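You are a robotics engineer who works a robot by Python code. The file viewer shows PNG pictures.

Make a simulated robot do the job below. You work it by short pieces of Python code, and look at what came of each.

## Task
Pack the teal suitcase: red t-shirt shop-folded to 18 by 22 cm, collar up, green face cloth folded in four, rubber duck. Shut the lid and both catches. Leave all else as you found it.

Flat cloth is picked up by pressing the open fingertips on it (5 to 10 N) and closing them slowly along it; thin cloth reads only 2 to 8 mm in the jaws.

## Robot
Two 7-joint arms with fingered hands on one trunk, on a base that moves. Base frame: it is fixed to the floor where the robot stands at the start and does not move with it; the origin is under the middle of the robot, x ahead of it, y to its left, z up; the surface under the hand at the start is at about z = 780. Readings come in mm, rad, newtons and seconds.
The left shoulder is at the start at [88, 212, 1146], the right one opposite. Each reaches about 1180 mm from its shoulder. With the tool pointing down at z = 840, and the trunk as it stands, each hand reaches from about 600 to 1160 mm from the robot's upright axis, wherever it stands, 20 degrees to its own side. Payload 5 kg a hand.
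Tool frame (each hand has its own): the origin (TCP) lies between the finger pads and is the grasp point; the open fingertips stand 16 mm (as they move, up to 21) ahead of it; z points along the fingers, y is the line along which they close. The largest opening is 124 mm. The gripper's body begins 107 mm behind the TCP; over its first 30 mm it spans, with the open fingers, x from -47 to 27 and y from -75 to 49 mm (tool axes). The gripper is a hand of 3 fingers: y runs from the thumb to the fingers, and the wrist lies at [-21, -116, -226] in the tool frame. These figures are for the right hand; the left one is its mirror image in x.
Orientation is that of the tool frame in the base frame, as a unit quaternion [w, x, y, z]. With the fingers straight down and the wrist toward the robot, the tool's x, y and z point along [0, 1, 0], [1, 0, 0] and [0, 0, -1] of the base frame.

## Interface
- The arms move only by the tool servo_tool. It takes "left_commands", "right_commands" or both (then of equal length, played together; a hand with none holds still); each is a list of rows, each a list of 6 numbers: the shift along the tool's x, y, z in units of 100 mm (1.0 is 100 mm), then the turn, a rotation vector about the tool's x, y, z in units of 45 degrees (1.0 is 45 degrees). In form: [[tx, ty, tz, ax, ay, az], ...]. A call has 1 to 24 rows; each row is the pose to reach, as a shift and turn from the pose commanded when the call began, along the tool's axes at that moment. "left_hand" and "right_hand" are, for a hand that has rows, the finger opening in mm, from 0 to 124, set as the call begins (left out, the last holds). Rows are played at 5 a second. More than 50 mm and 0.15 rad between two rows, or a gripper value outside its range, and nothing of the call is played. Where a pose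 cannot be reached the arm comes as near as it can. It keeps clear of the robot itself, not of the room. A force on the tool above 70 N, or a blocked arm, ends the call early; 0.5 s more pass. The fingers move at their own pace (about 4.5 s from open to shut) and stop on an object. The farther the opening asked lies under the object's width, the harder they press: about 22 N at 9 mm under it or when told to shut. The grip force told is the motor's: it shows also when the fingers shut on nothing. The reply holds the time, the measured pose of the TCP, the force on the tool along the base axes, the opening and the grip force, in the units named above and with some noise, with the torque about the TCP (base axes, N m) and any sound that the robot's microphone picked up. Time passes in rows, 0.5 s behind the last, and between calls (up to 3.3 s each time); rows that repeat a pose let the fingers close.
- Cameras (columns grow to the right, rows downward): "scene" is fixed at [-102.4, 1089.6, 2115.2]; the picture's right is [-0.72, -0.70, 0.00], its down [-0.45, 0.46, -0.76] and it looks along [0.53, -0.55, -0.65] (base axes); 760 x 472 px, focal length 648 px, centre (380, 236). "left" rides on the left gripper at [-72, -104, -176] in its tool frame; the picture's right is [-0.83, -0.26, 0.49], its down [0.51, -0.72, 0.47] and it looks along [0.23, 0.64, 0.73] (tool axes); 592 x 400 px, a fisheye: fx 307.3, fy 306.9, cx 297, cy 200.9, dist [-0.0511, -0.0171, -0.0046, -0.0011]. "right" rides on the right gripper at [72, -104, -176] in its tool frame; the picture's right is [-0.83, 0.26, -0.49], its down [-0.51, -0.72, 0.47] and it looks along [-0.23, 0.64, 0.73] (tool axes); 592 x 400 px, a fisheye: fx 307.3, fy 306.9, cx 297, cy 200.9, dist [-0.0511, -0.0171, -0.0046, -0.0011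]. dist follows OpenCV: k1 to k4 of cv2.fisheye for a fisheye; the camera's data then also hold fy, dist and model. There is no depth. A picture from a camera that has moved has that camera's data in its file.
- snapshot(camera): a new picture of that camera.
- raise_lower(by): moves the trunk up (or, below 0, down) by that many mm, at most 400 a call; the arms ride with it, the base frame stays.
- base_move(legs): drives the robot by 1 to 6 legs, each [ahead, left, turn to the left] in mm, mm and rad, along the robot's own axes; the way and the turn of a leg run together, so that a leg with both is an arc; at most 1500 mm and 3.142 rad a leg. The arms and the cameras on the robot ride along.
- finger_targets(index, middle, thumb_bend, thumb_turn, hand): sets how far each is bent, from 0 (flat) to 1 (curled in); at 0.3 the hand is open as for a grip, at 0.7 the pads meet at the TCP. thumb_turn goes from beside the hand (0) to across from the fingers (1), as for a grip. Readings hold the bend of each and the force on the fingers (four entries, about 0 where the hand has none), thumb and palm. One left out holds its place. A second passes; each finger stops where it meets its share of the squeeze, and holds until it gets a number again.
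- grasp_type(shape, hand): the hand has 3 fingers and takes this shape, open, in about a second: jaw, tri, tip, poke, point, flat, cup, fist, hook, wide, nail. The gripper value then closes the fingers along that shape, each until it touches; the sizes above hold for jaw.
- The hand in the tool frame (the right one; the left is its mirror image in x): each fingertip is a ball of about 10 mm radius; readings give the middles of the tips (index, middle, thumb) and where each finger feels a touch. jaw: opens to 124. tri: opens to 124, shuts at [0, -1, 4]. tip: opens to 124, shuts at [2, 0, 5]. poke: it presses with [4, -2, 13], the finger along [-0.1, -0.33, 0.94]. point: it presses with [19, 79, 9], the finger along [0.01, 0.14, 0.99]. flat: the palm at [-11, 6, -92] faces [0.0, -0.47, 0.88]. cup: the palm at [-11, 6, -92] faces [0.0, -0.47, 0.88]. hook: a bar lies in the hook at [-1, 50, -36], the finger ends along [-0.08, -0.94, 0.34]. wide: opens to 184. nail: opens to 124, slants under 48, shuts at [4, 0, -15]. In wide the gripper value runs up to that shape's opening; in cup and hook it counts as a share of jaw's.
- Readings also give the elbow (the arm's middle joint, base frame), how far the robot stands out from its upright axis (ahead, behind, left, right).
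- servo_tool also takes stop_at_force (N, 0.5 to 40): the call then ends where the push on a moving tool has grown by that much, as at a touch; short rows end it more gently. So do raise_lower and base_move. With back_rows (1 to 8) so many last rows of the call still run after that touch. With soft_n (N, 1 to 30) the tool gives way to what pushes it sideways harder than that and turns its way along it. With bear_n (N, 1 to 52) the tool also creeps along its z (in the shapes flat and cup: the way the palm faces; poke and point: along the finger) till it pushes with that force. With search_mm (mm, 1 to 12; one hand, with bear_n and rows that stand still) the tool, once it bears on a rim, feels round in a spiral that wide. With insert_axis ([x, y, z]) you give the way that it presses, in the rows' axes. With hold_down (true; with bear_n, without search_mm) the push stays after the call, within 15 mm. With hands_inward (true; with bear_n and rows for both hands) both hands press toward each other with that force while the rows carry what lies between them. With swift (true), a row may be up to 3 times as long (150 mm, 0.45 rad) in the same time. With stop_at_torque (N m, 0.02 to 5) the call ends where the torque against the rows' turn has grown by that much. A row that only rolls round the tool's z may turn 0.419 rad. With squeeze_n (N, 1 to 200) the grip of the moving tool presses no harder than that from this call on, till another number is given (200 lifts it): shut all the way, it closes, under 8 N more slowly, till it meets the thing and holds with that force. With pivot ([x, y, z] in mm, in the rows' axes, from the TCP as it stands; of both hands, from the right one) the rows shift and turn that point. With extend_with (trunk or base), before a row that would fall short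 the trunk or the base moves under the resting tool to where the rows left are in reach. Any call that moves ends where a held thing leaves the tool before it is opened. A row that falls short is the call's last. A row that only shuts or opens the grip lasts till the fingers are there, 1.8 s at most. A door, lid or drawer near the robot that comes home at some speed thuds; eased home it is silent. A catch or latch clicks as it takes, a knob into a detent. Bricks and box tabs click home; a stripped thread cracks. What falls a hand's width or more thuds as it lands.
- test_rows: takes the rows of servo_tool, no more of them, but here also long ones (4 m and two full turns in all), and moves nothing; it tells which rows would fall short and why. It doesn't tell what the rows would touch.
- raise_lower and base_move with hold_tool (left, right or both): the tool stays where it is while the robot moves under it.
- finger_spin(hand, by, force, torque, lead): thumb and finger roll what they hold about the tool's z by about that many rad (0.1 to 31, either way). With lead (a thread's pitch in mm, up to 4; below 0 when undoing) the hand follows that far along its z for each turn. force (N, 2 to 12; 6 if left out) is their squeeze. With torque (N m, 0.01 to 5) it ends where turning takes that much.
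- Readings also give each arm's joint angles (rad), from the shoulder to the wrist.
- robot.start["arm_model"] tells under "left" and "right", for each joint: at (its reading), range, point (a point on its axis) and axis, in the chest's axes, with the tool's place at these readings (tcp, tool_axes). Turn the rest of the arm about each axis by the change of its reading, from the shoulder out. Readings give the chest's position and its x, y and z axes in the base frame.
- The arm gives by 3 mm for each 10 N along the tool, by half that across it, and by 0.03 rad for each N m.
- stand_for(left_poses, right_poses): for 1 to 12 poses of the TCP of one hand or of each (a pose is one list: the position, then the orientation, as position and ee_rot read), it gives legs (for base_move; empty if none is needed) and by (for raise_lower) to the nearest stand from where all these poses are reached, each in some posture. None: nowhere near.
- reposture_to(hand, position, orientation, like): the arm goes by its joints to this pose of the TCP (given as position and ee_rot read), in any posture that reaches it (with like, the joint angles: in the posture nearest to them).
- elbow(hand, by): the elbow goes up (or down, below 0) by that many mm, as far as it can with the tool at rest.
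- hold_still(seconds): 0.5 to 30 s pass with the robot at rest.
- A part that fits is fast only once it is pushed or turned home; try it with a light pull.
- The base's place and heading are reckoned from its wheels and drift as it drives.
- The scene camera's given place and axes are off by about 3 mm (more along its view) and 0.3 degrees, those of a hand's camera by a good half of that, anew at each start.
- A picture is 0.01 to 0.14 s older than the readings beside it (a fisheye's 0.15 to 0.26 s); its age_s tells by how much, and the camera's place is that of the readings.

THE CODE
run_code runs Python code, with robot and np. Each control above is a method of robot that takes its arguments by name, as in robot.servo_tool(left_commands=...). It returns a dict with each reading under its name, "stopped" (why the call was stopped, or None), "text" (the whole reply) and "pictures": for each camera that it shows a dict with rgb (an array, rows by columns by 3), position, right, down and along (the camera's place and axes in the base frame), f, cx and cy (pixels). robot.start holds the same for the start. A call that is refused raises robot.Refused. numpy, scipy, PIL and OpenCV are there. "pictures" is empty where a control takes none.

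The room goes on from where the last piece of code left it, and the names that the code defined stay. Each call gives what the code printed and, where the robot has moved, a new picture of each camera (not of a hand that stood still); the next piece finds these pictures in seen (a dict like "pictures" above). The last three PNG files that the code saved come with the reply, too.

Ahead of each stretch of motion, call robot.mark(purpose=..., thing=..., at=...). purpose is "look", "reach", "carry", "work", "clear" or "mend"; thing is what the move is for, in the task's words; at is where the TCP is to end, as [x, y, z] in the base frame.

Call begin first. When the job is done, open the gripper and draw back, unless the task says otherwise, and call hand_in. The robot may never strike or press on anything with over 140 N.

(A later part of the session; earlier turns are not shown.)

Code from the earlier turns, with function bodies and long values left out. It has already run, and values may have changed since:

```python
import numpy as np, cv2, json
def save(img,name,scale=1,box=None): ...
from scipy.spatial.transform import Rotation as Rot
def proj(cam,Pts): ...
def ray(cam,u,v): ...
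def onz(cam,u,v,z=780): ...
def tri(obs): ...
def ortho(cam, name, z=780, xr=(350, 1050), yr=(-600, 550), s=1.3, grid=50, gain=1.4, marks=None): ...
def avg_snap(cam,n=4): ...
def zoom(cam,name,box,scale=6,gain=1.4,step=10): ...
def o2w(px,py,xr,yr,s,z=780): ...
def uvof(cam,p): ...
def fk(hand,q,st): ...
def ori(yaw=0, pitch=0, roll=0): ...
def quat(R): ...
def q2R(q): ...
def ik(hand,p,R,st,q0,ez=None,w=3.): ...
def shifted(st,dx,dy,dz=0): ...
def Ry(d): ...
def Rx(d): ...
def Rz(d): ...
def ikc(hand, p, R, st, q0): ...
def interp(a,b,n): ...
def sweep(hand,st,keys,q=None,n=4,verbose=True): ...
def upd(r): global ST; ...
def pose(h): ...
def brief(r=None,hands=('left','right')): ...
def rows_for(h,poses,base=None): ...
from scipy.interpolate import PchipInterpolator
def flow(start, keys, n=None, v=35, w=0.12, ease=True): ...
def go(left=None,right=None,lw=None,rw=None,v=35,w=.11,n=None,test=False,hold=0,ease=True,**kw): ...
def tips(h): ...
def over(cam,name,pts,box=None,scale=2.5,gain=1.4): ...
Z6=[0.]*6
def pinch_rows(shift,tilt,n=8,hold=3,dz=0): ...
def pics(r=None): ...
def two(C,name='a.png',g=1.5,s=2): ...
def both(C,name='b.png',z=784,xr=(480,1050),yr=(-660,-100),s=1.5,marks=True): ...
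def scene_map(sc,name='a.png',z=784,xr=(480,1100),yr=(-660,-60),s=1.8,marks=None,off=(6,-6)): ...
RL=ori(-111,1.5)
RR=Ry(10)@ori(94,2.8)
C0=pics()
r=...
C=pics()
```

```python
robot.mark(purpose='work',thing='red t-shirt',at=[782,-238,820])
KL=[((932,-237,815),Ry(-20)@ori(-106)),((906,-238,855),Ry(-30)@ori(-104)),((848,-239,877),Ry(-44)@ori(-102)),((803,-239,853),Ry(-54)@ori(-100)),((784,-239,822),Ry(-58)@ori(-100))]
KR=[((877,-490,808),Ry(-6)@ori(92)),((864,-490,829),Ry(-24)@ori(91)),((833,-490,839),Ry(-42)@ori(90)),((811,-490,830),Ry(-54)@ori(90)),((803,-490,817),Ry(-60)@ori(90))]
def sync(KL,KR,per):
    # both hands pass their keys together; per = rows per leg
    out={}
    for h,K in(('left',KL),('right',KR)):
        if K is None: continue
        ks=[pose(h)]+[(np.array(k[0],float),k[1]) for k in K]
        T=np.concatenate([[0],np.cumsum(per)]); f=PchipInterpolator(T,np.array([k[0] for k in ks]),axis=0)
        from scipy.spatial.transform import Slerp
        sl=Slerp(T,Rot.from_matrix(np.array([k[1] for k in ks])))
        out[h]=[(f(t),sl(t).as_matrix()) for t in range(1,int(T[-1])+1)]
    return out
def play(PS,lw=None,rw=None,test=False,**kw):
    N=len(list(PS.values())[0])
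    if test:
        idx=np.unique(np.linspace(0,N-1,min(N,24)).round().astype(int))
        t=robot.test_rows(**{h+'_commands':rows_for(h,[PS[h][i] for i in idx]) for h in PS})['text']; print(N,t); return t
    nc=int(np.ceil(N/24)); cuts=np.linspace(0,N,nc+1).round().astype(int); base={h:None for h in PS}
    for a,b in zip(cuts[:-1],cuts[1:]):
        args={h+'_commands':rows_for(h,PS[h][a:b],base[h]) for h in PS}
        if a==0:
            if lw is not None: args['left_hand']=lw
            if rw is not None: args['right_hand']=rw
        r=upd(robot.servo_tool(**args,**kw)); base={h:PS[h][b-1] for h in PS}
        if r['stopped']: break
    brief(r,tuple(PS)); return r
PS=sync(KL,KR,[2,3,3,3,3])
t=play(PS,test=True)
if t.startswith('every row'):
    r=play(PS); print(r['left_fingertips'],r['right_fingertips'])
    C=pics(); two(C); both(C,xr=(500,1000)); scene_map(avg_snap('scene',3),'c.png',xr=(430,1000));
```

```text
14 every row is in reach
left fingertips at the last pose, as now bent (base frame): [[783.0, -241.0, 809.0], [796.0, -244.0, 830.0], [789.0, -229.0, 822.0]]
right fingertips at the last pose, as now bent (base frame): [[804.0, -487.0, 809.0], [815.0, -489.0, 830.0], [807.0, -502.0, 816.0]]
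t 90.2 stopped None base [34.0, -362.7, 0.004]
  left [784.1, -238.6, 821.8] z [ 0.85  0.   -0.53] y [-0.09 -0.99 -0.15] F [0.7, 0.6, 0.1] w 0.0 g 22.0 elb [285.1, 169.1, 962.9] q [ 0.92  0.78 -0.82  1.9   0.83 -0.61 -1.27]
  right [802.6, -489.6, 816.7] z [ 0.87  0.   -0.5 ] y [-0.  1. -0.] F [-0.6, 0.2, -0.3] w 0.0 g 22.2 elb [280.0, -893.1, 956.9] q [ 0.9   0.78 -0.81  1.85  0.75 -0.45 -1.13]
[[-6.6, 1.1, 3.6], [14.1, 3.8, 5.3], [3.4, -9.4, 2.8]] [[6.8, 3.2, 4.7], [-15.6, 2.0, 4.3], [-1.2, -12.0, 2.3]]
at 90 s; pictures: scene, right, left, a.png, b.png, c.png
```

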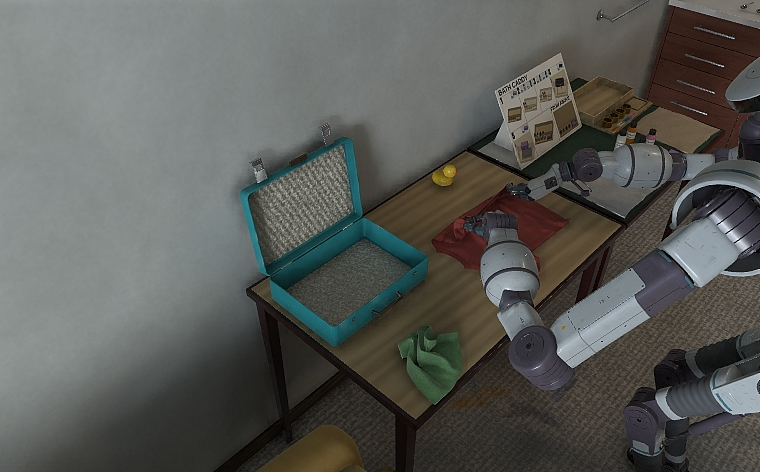

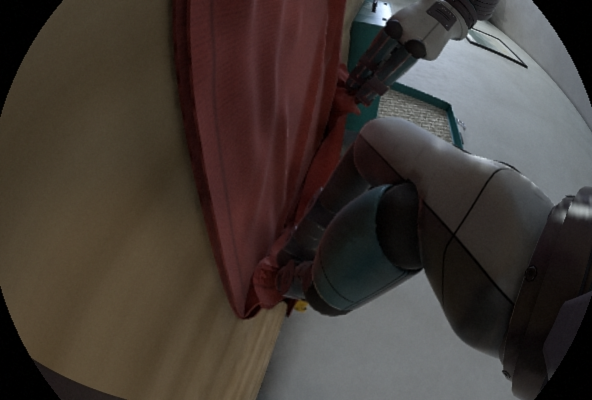

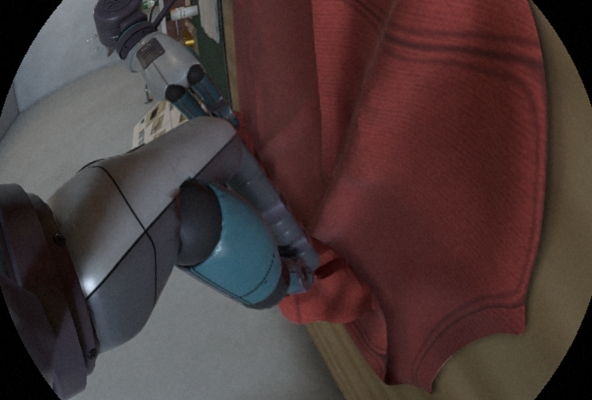

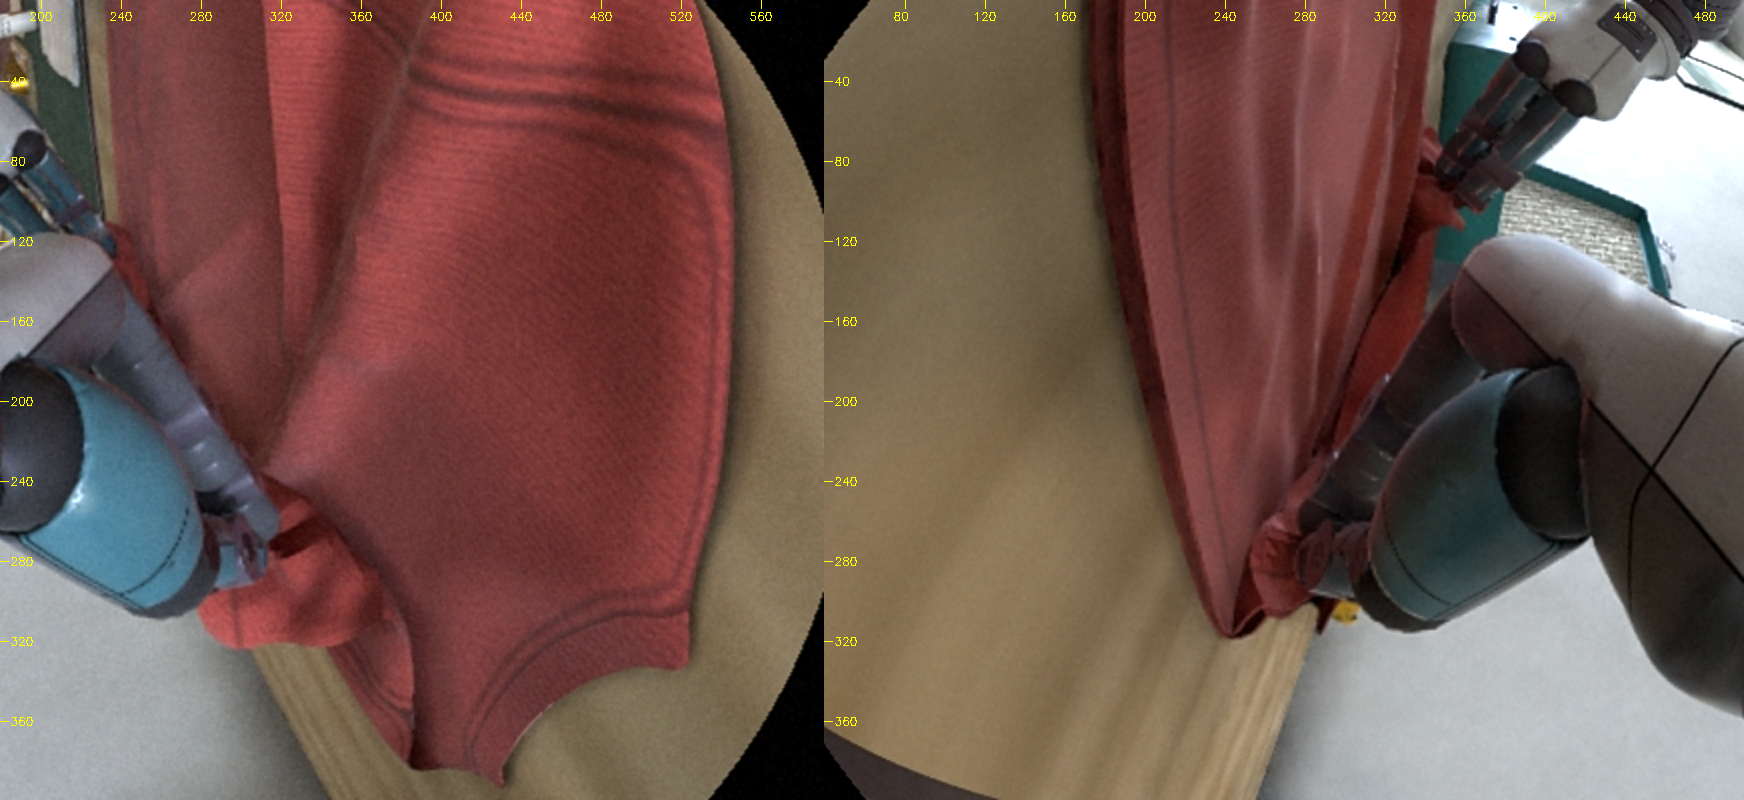

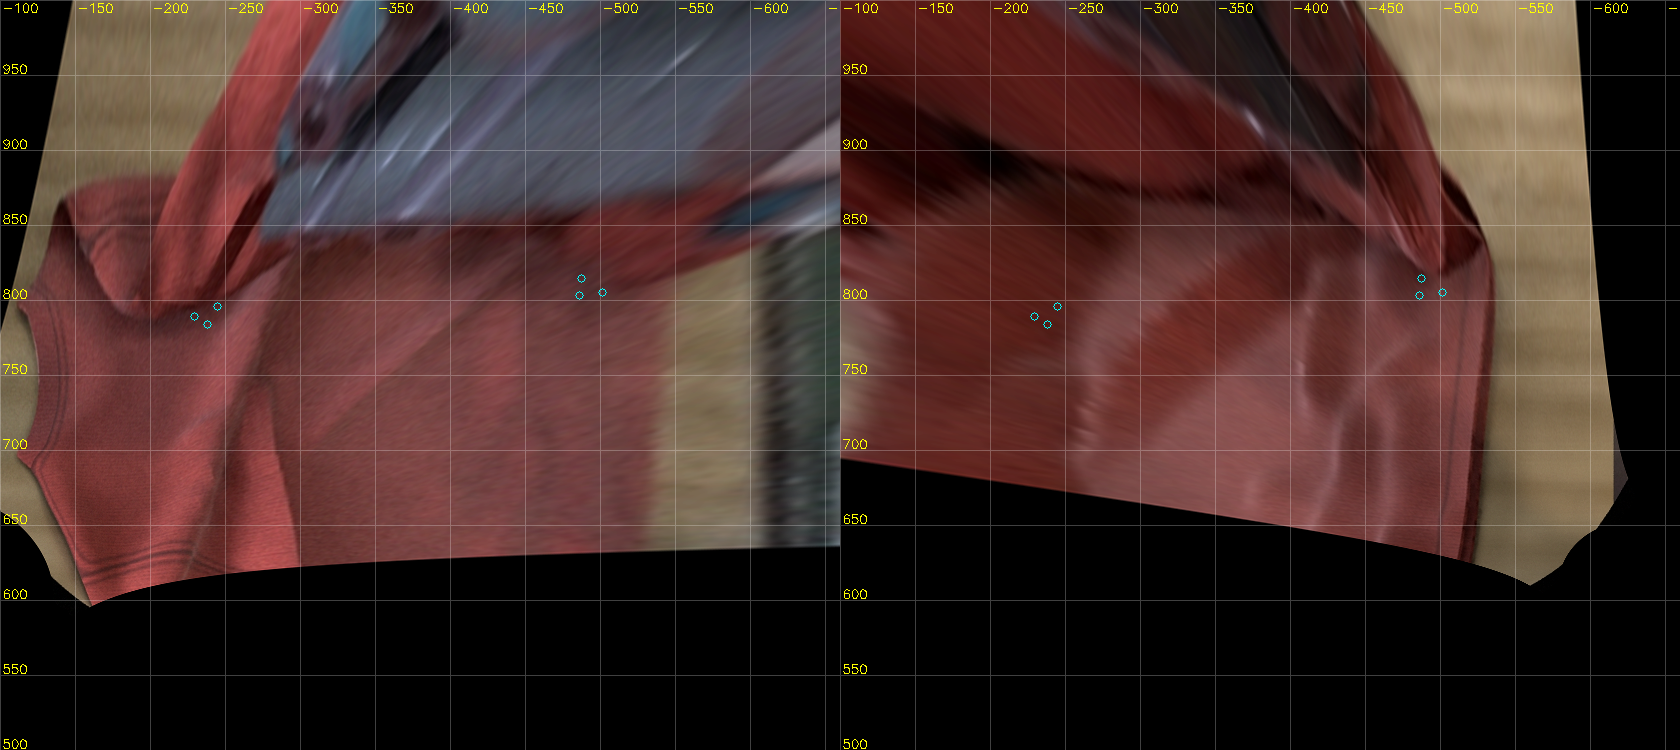

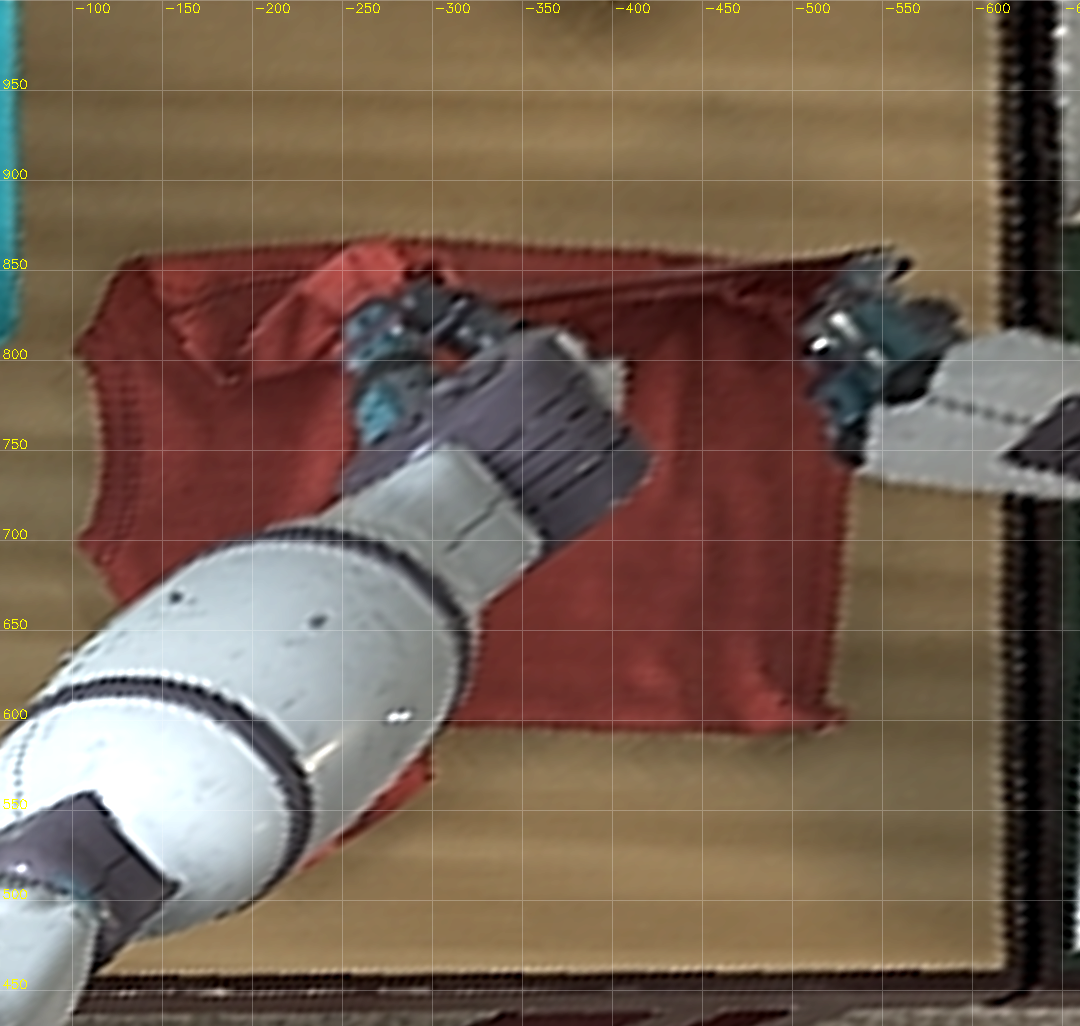

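```python
robot.mark(purpose='work',thing='red t-shirt',at=[764,-238,820])
r=go(left=[((764,-238,822),Ry(-62)@ori(-98))],right=[((803,-492,817),Ry(-62)@ori(90))],n=3)
robot.mark(purpose='clear',thing='red t-shirt',at=[690,-200,920])
pl,Rl=pose('left');pr,Rr=pose('right')
r=go(left=[(pl+[0,0,1],Rl)],right=[(pr+[0,-8,0],Rr)],lw=48,rw=42,n=5,ease=False)
r=go(left=[((735,-234,838),Ry(-58)@ori(-98)),((700,-215,890),Ry(-25)@ori(-80)),((690,-195,920),ori(-60))],right=[((772,-500,832),Ry(-58)@ori(90)),((725,-510,880),Ry(-28)@ori(78)),((700,-520,910),ori(62))],n=15)
C=pics(); two(C); both(C,xr=(430,950),yr=(-620,-60)); scene_map(avg_snap('scene',3),'c.png',xr=(430,1000));
```

```text
t 91.4 stopped None base [34.0, -362.6, 0.004]
  left [763.5, -238.2, 821.0] z [ 0.88 -0.   -0.47] y [-0.07 -0.99 -0.12] F [0.6, 0.8, -0.4] w 0.0 g 22.1 elb [256.0, 173.9, 952.1] q [ 0.83  0.8  -0.77  1.95  0.72 -0.54 -1.23]
  right [803.1, -492.5, 816.9] z [ 0.88 -0.   -0.47] y [0. 1. 0.] F [-0.2, 0.4, -0.1] w 0.0 g 21.9 elb [275.0, -892.0, 953.0] q [ 0.88  0.78 -0.8   1.85  0.73 -0.42 -1.13]
t 92.6 stopped None base [34.0, -362.7, 0.004]
  left [763.9, -238.4, 822.2] z [ 0.88 -0.   -0.47] y [-0.07 -0.99 -0.12] F [0.5, 0.7, -0.5] w 44.5 g 0.1 elb [256.0, 173.9, 952.1] q [ 0.83  0.8  -0.77  1.96  0.72 -0.54 -1.23]
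  right [803.2, -500.8, 817.3] z [ 0.88 -0.   -0.47] y [0. 1. 0.] F [-0.6, 0.3, 0.1] w 42.6 g 0.0 elb [272.9, -899.1, 959.1] q [ 0.88  0.8  -0.81  1.85  0.74 -0.4  -1.13]
t 96.2 stopped None base [34.0, -362.7, 0.004]
  left [689.7, -195.0, 919.4] z [-0. -0. -1.] y [ 0.5  -0.86  0.  ] F [0.2, 0.4, -0.3] w 44.6 g 0.1 elb [322.8, 180.9, 1005.1] q [ 1.06  0.81 -0.61  1.96  1.24 -1.31 -0.28]
  right [699.7, -519.8, 909.6] z [ 0.  0. -1.] y [0.47 0.88 0.  ] F [0.4, 0.3, -0.2] w 42.9 g 0.0 elb [337.0, -906.0, 1014.0] q [ 1.11  0.81 -0.68  1.93  1.26 -1.27 -0.31]
at 96 s; pictures: scene, right, left, a.png, b.png, c.png
```

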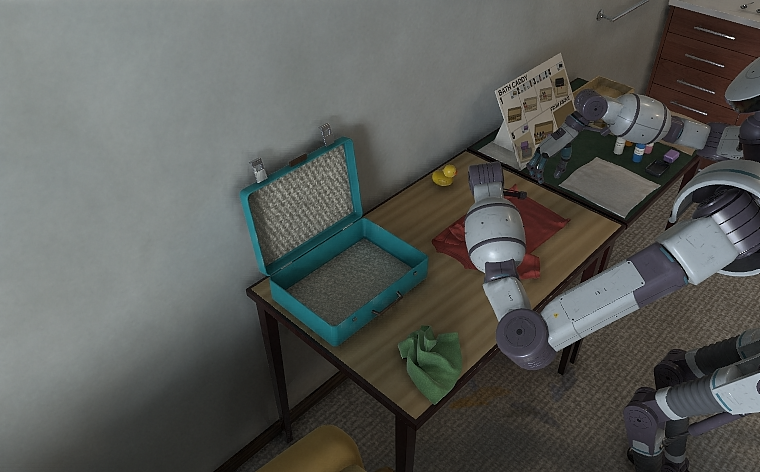

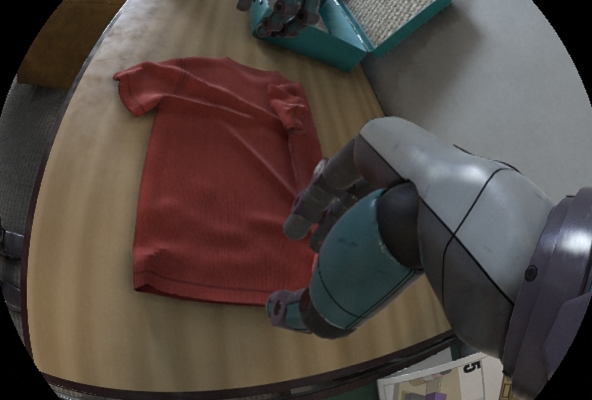

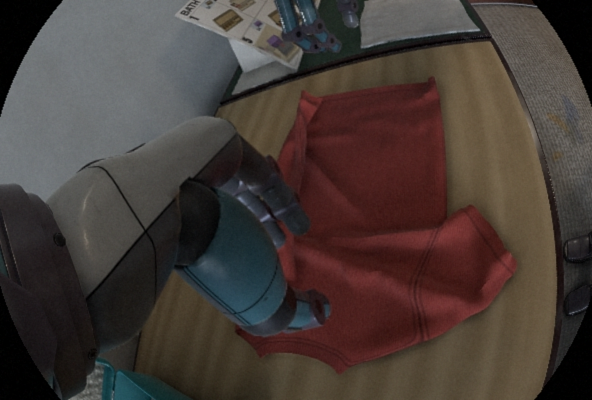

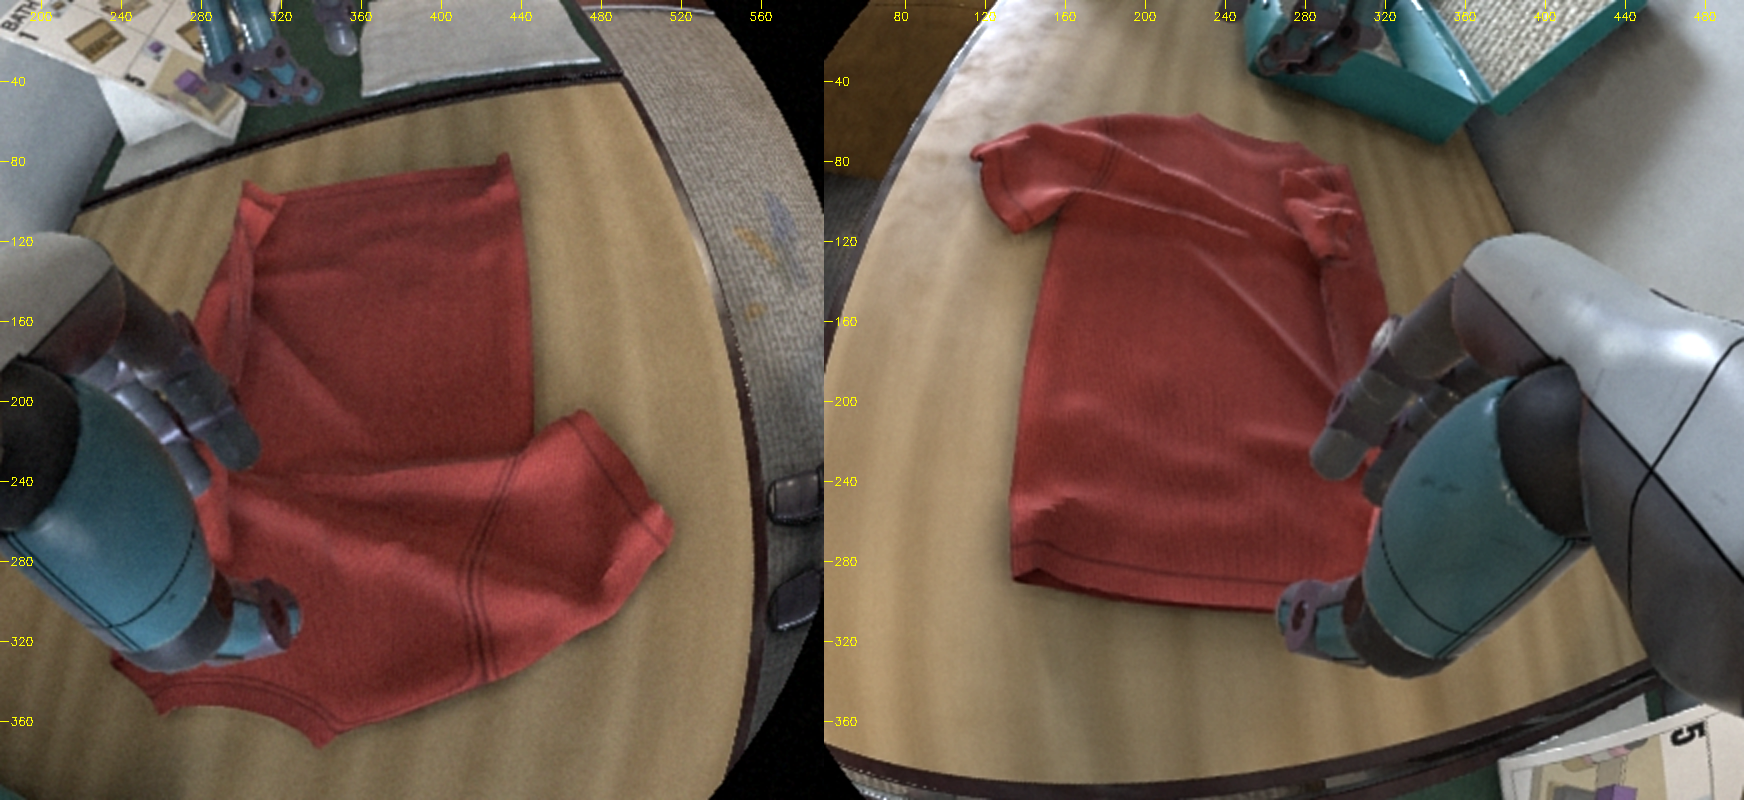

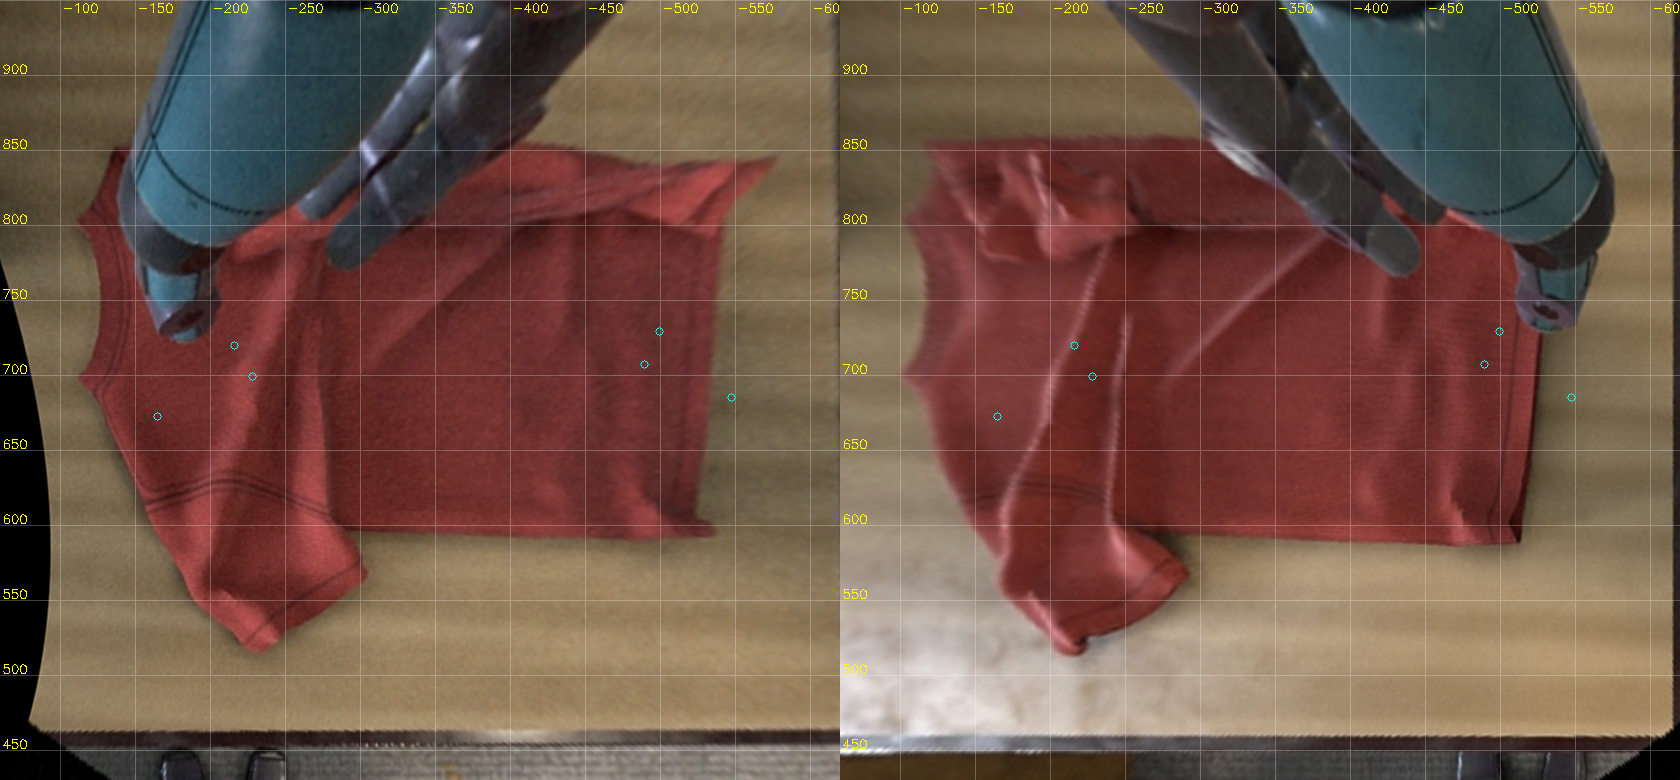

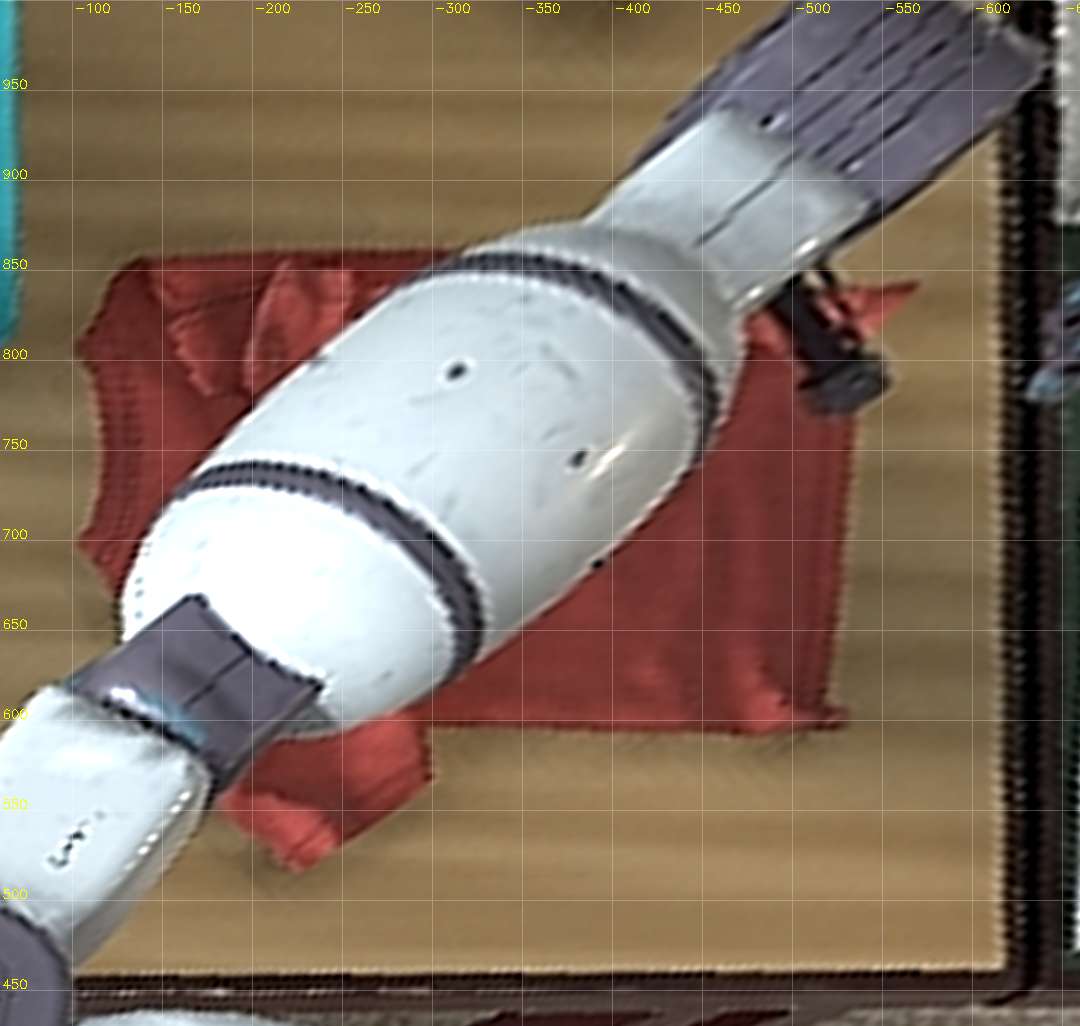

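```python
robot.mark(purpose='work',thing='red t-shirt',at=[680,-140,797])
r=go(left=[((684,-166,840),ori(-60,1.5)),((683,-163,805),ori(-60,1.5))],right=[((678,-482,840),ori(66,2)),((675,-480,806),ori(66,2))],lw=26,rw=26,n=7)
def wrows(h,dw,n,pre=0,post=0):
    R=pose(h)[1]; d=R.T@np.array(dw,float)/100
    return [Z6]*pre+[[float(d[0]*(i+1)/n),float(d[1]*(i+1)/n),0,0,0,0] for i in range(n)]+[[float(d[0]),float(d[1]),0,0,0,0]]*post
r=upd(robot.servo_tool(left_commands=wrows('left',(0,20,0),6,5,1),right_commands=wrows('right',(0,-28,0),6,5,1),bear_n=3.5)); brief(r)
robot.mark(purpose='reach',thing='red t-shirt',at=[600,-230,880])
r=go(left=[((676,-148,835),ori(-60)),((625,-215,885),ori(-60))],right=[((670,-508,835),ori(68)),((640,-515,875),ori(74))],lw=46,rw=40,n=7)
C=pics(); two(C); both(C,xr=(430,950),yr=(-620,-60)); scene_map(avg_snap('scene',3),'c.png',xr=(430,1000));
```

```text
t 98.1 stopped None base [34.0, -362.7, 0.004]
  left [683.6, -162.8, 805.6] z [ 0.02 -0.02 -1.  ] y [ 0.5  -0.87  0.03] F [0.1, 0.4, -0.3] w 25.8 g 0.0 elb [270.1, 190.0, 978.0] q [ 0.89  0.84 -0.61  1.87  1.22 -1.12 -0.46]
  right [675.2, -480.2, 806.5] z [ 0.01  0.03 -1.  ] y [0.41 0.91 0.04] F [0.3, 0.1, 0.0] w 27.4 g 0.2 elb [310.1, -886.0, 969.0] q [ 0.98  0.76 -0.74  1.89  1.19 -1.12 -0.42]
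t 101.0 stopped None base [34.0, -362.7, 0.004]
  left [683.1, -143.9, 796.0] z [ 0.02 -0.02 -1.  ] y [ 0.5  -0.87  0.03] F [-0.1, -2.1, 4.0] w 26.0 g 0.0 elb [261.1, 198.1, 980.9] q [ 0.87  0.86 -0.6   1.85  1.25 -1.1  -0.51]
  right [674.9, -507.0, 798.9] z [ 0.01  0.03 -1.  ] y [0.41 0.91 0.03] F [-0.5, 0.3, 1.7] w 27.0 g 5.0 elb [297.0, -900.1, 974.8] q [ 0.96  0.8  -0.72  1.88  1.23 -1.1  -0.47]
t 103.2 stopped None base [34.0, -362.6, 0.004]
  left [625.6, -213.7, 882.4] z [-0. -0. -1.] y [ 0.5  -0.87  0.  ] F [0.5, 0.5, -0.5] w 46.0 g 0.1 elb [280.1, 195.1, 990.0] q [ 0.93  0.85 -0.61  2.11  1.16 -1.25 -0.21]
  right [640.5, -515.6, 873.1] z [ 0. -0. -1.] y [0.27 0.96 0.  ] F [0.2, 0.1, -0.3] w 39.3 g 0.0 elb [305.0, -921.9, 1008.0] q [ 1.02  0.86 -0.7   2.    1.35 -1.24 -0.51]
at 103 s; pictures: scene, right, left, a.png, b.png, c.png
```

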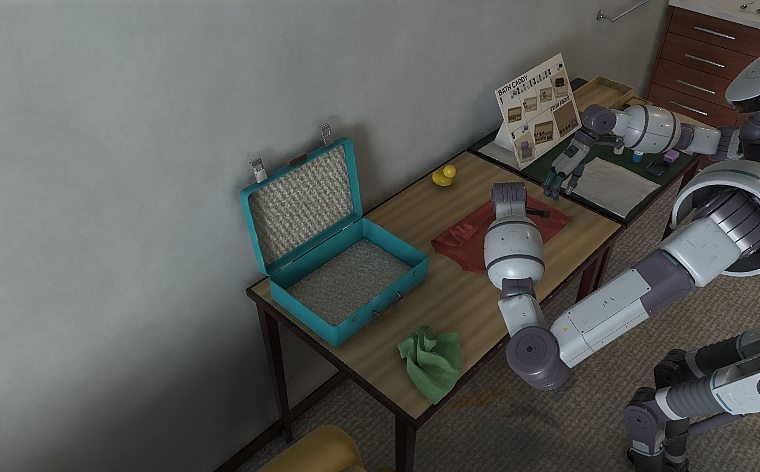

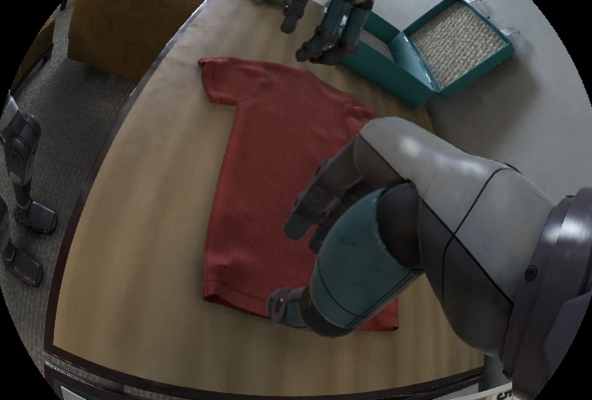

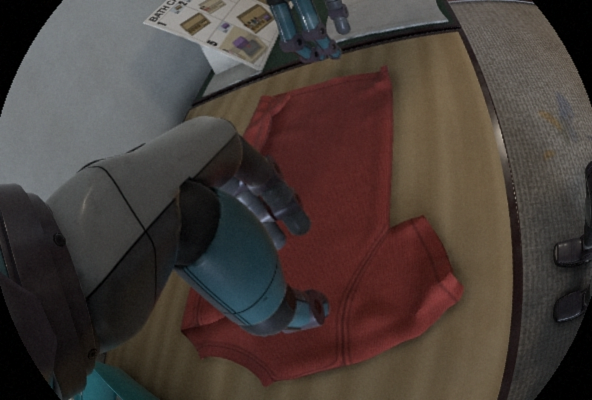

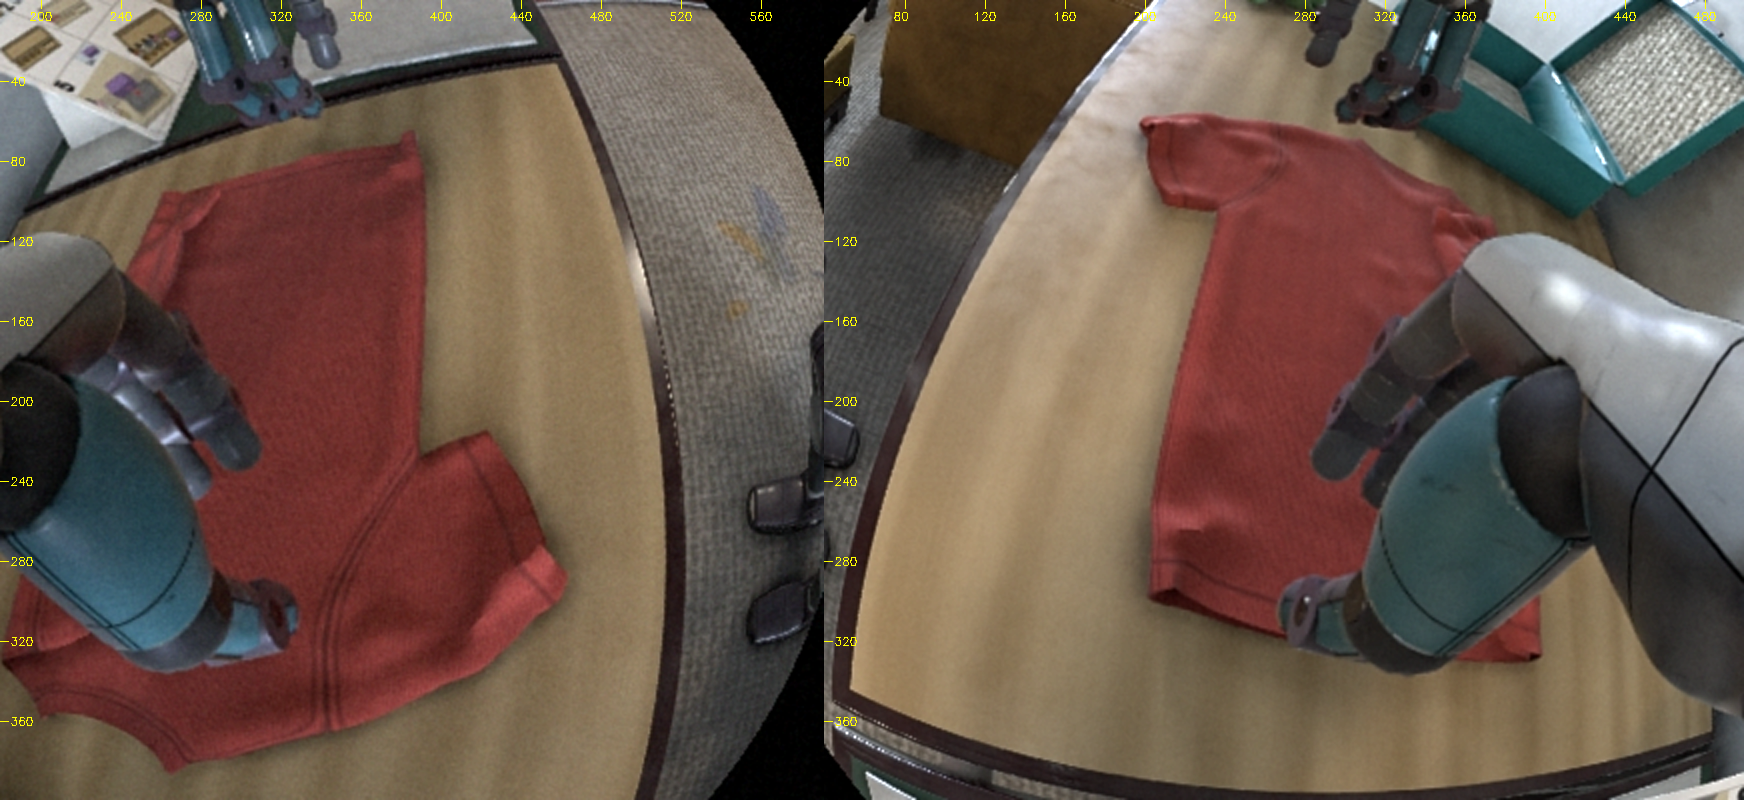

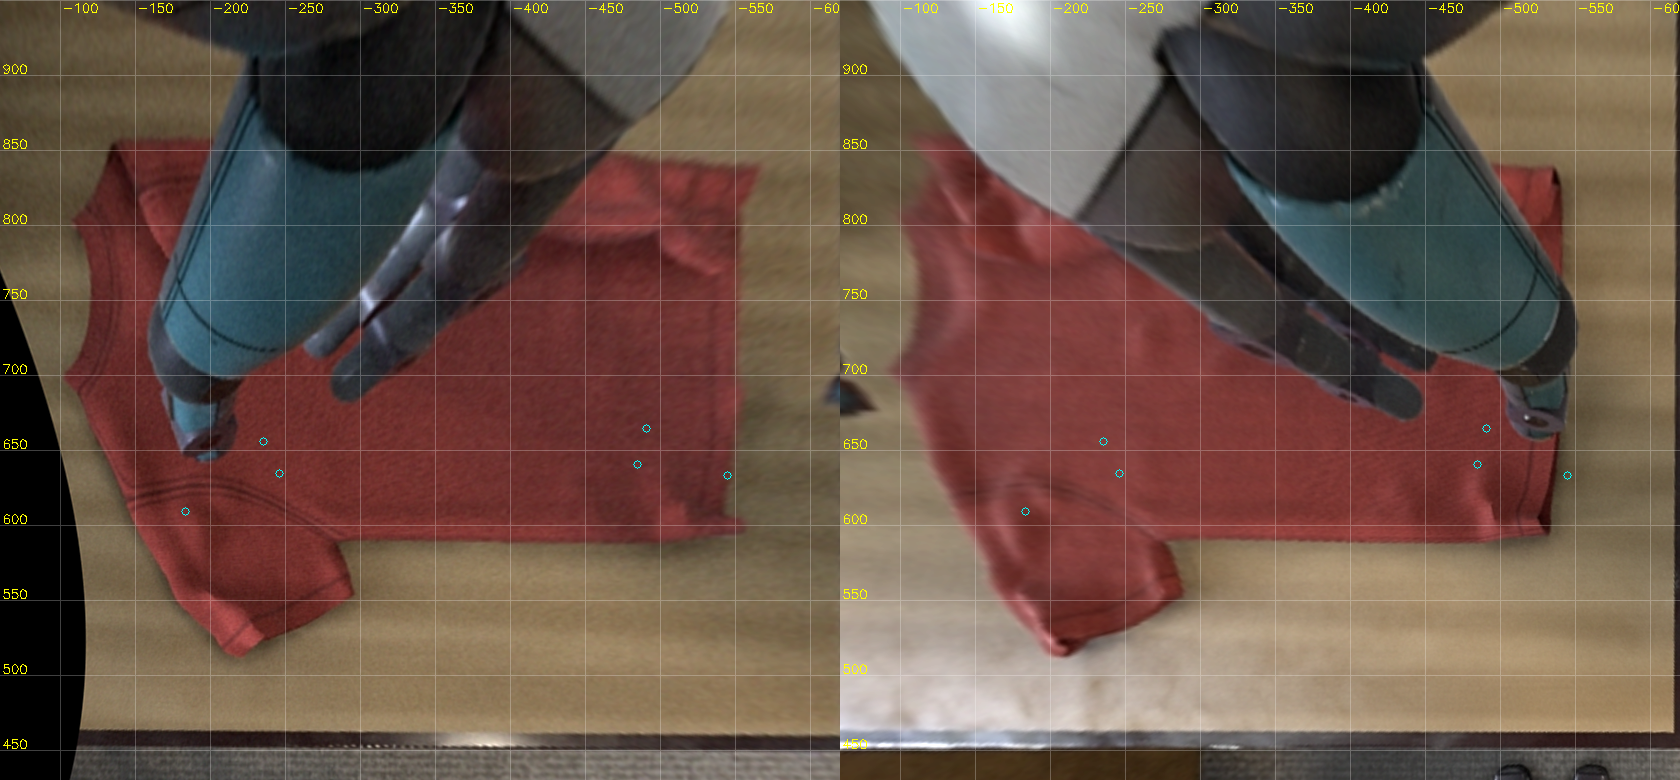

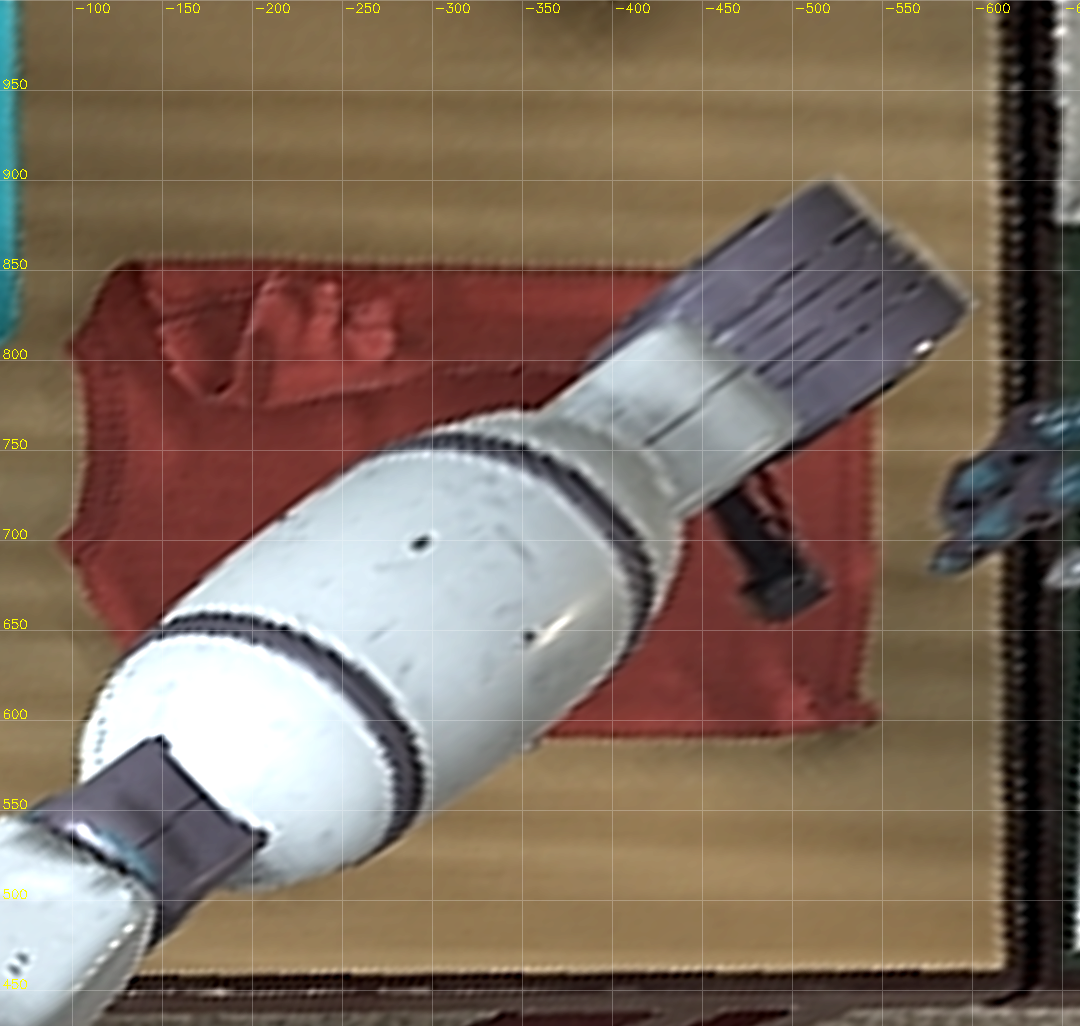

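```python
robot.mark(purpose='reach',thing='red t-shirt',at=[552,-246,800])
RL=Rz(27)@Ry(-20)@ori(-90,4); RR=Ry(-22)@ori(90,4.5)
r=go(left=[((562,-243,845),Rz(28)@Ry(-14)@ori(-90,3)),((552,-246,815),RL)],right=[((612,-495,842),Ry(-16)@ori(86,3)),((607,-491,815),RR)],lw=44,rw=44,n=7)
C=pics(); both(C,xr=(470,750),yr=(-580,-150),s=2.2); print(tips('left'),tips('right'))
```

```text
t 105.1 stopped None base [34.0, -362.7, 0.004]
  left [551.1, -246.0, 815.3] z [ 0.34  0.1  -0.94] y [ 0.43 -0.9   0.06] F [0.3, 0.4, -0.8] w 44.1 g 0.0 elb [192.0, 205.1, 960.1] q [ 0.65  0.89 -0.7   2.35  0.57 -1.03 -0.17]
  right [607.0, -490.7, 816.3] z [ 0.37  0.08 -0.93] y [-0.03  1.    0.07] F [-0.2, 0.2, -0.1] w 44.3 g 0.0 elb [239.1, -941.8, 993.0] q [ 0.82  0.92 -0.72  2.12  1.22 -0.93 -0.92]
[[ 558.98 -277.77  809.26]
 [ 578.9  -267.84  817.98]
 [ 537.9  -216.24  808.71]] [[ 600.31 -458.32  811.31]
 [ 622.18 -459.15  821.51]
 [ 608.88 -523.14  810.71]]
at 105 s; pictures: scene, right, left, b.png
```

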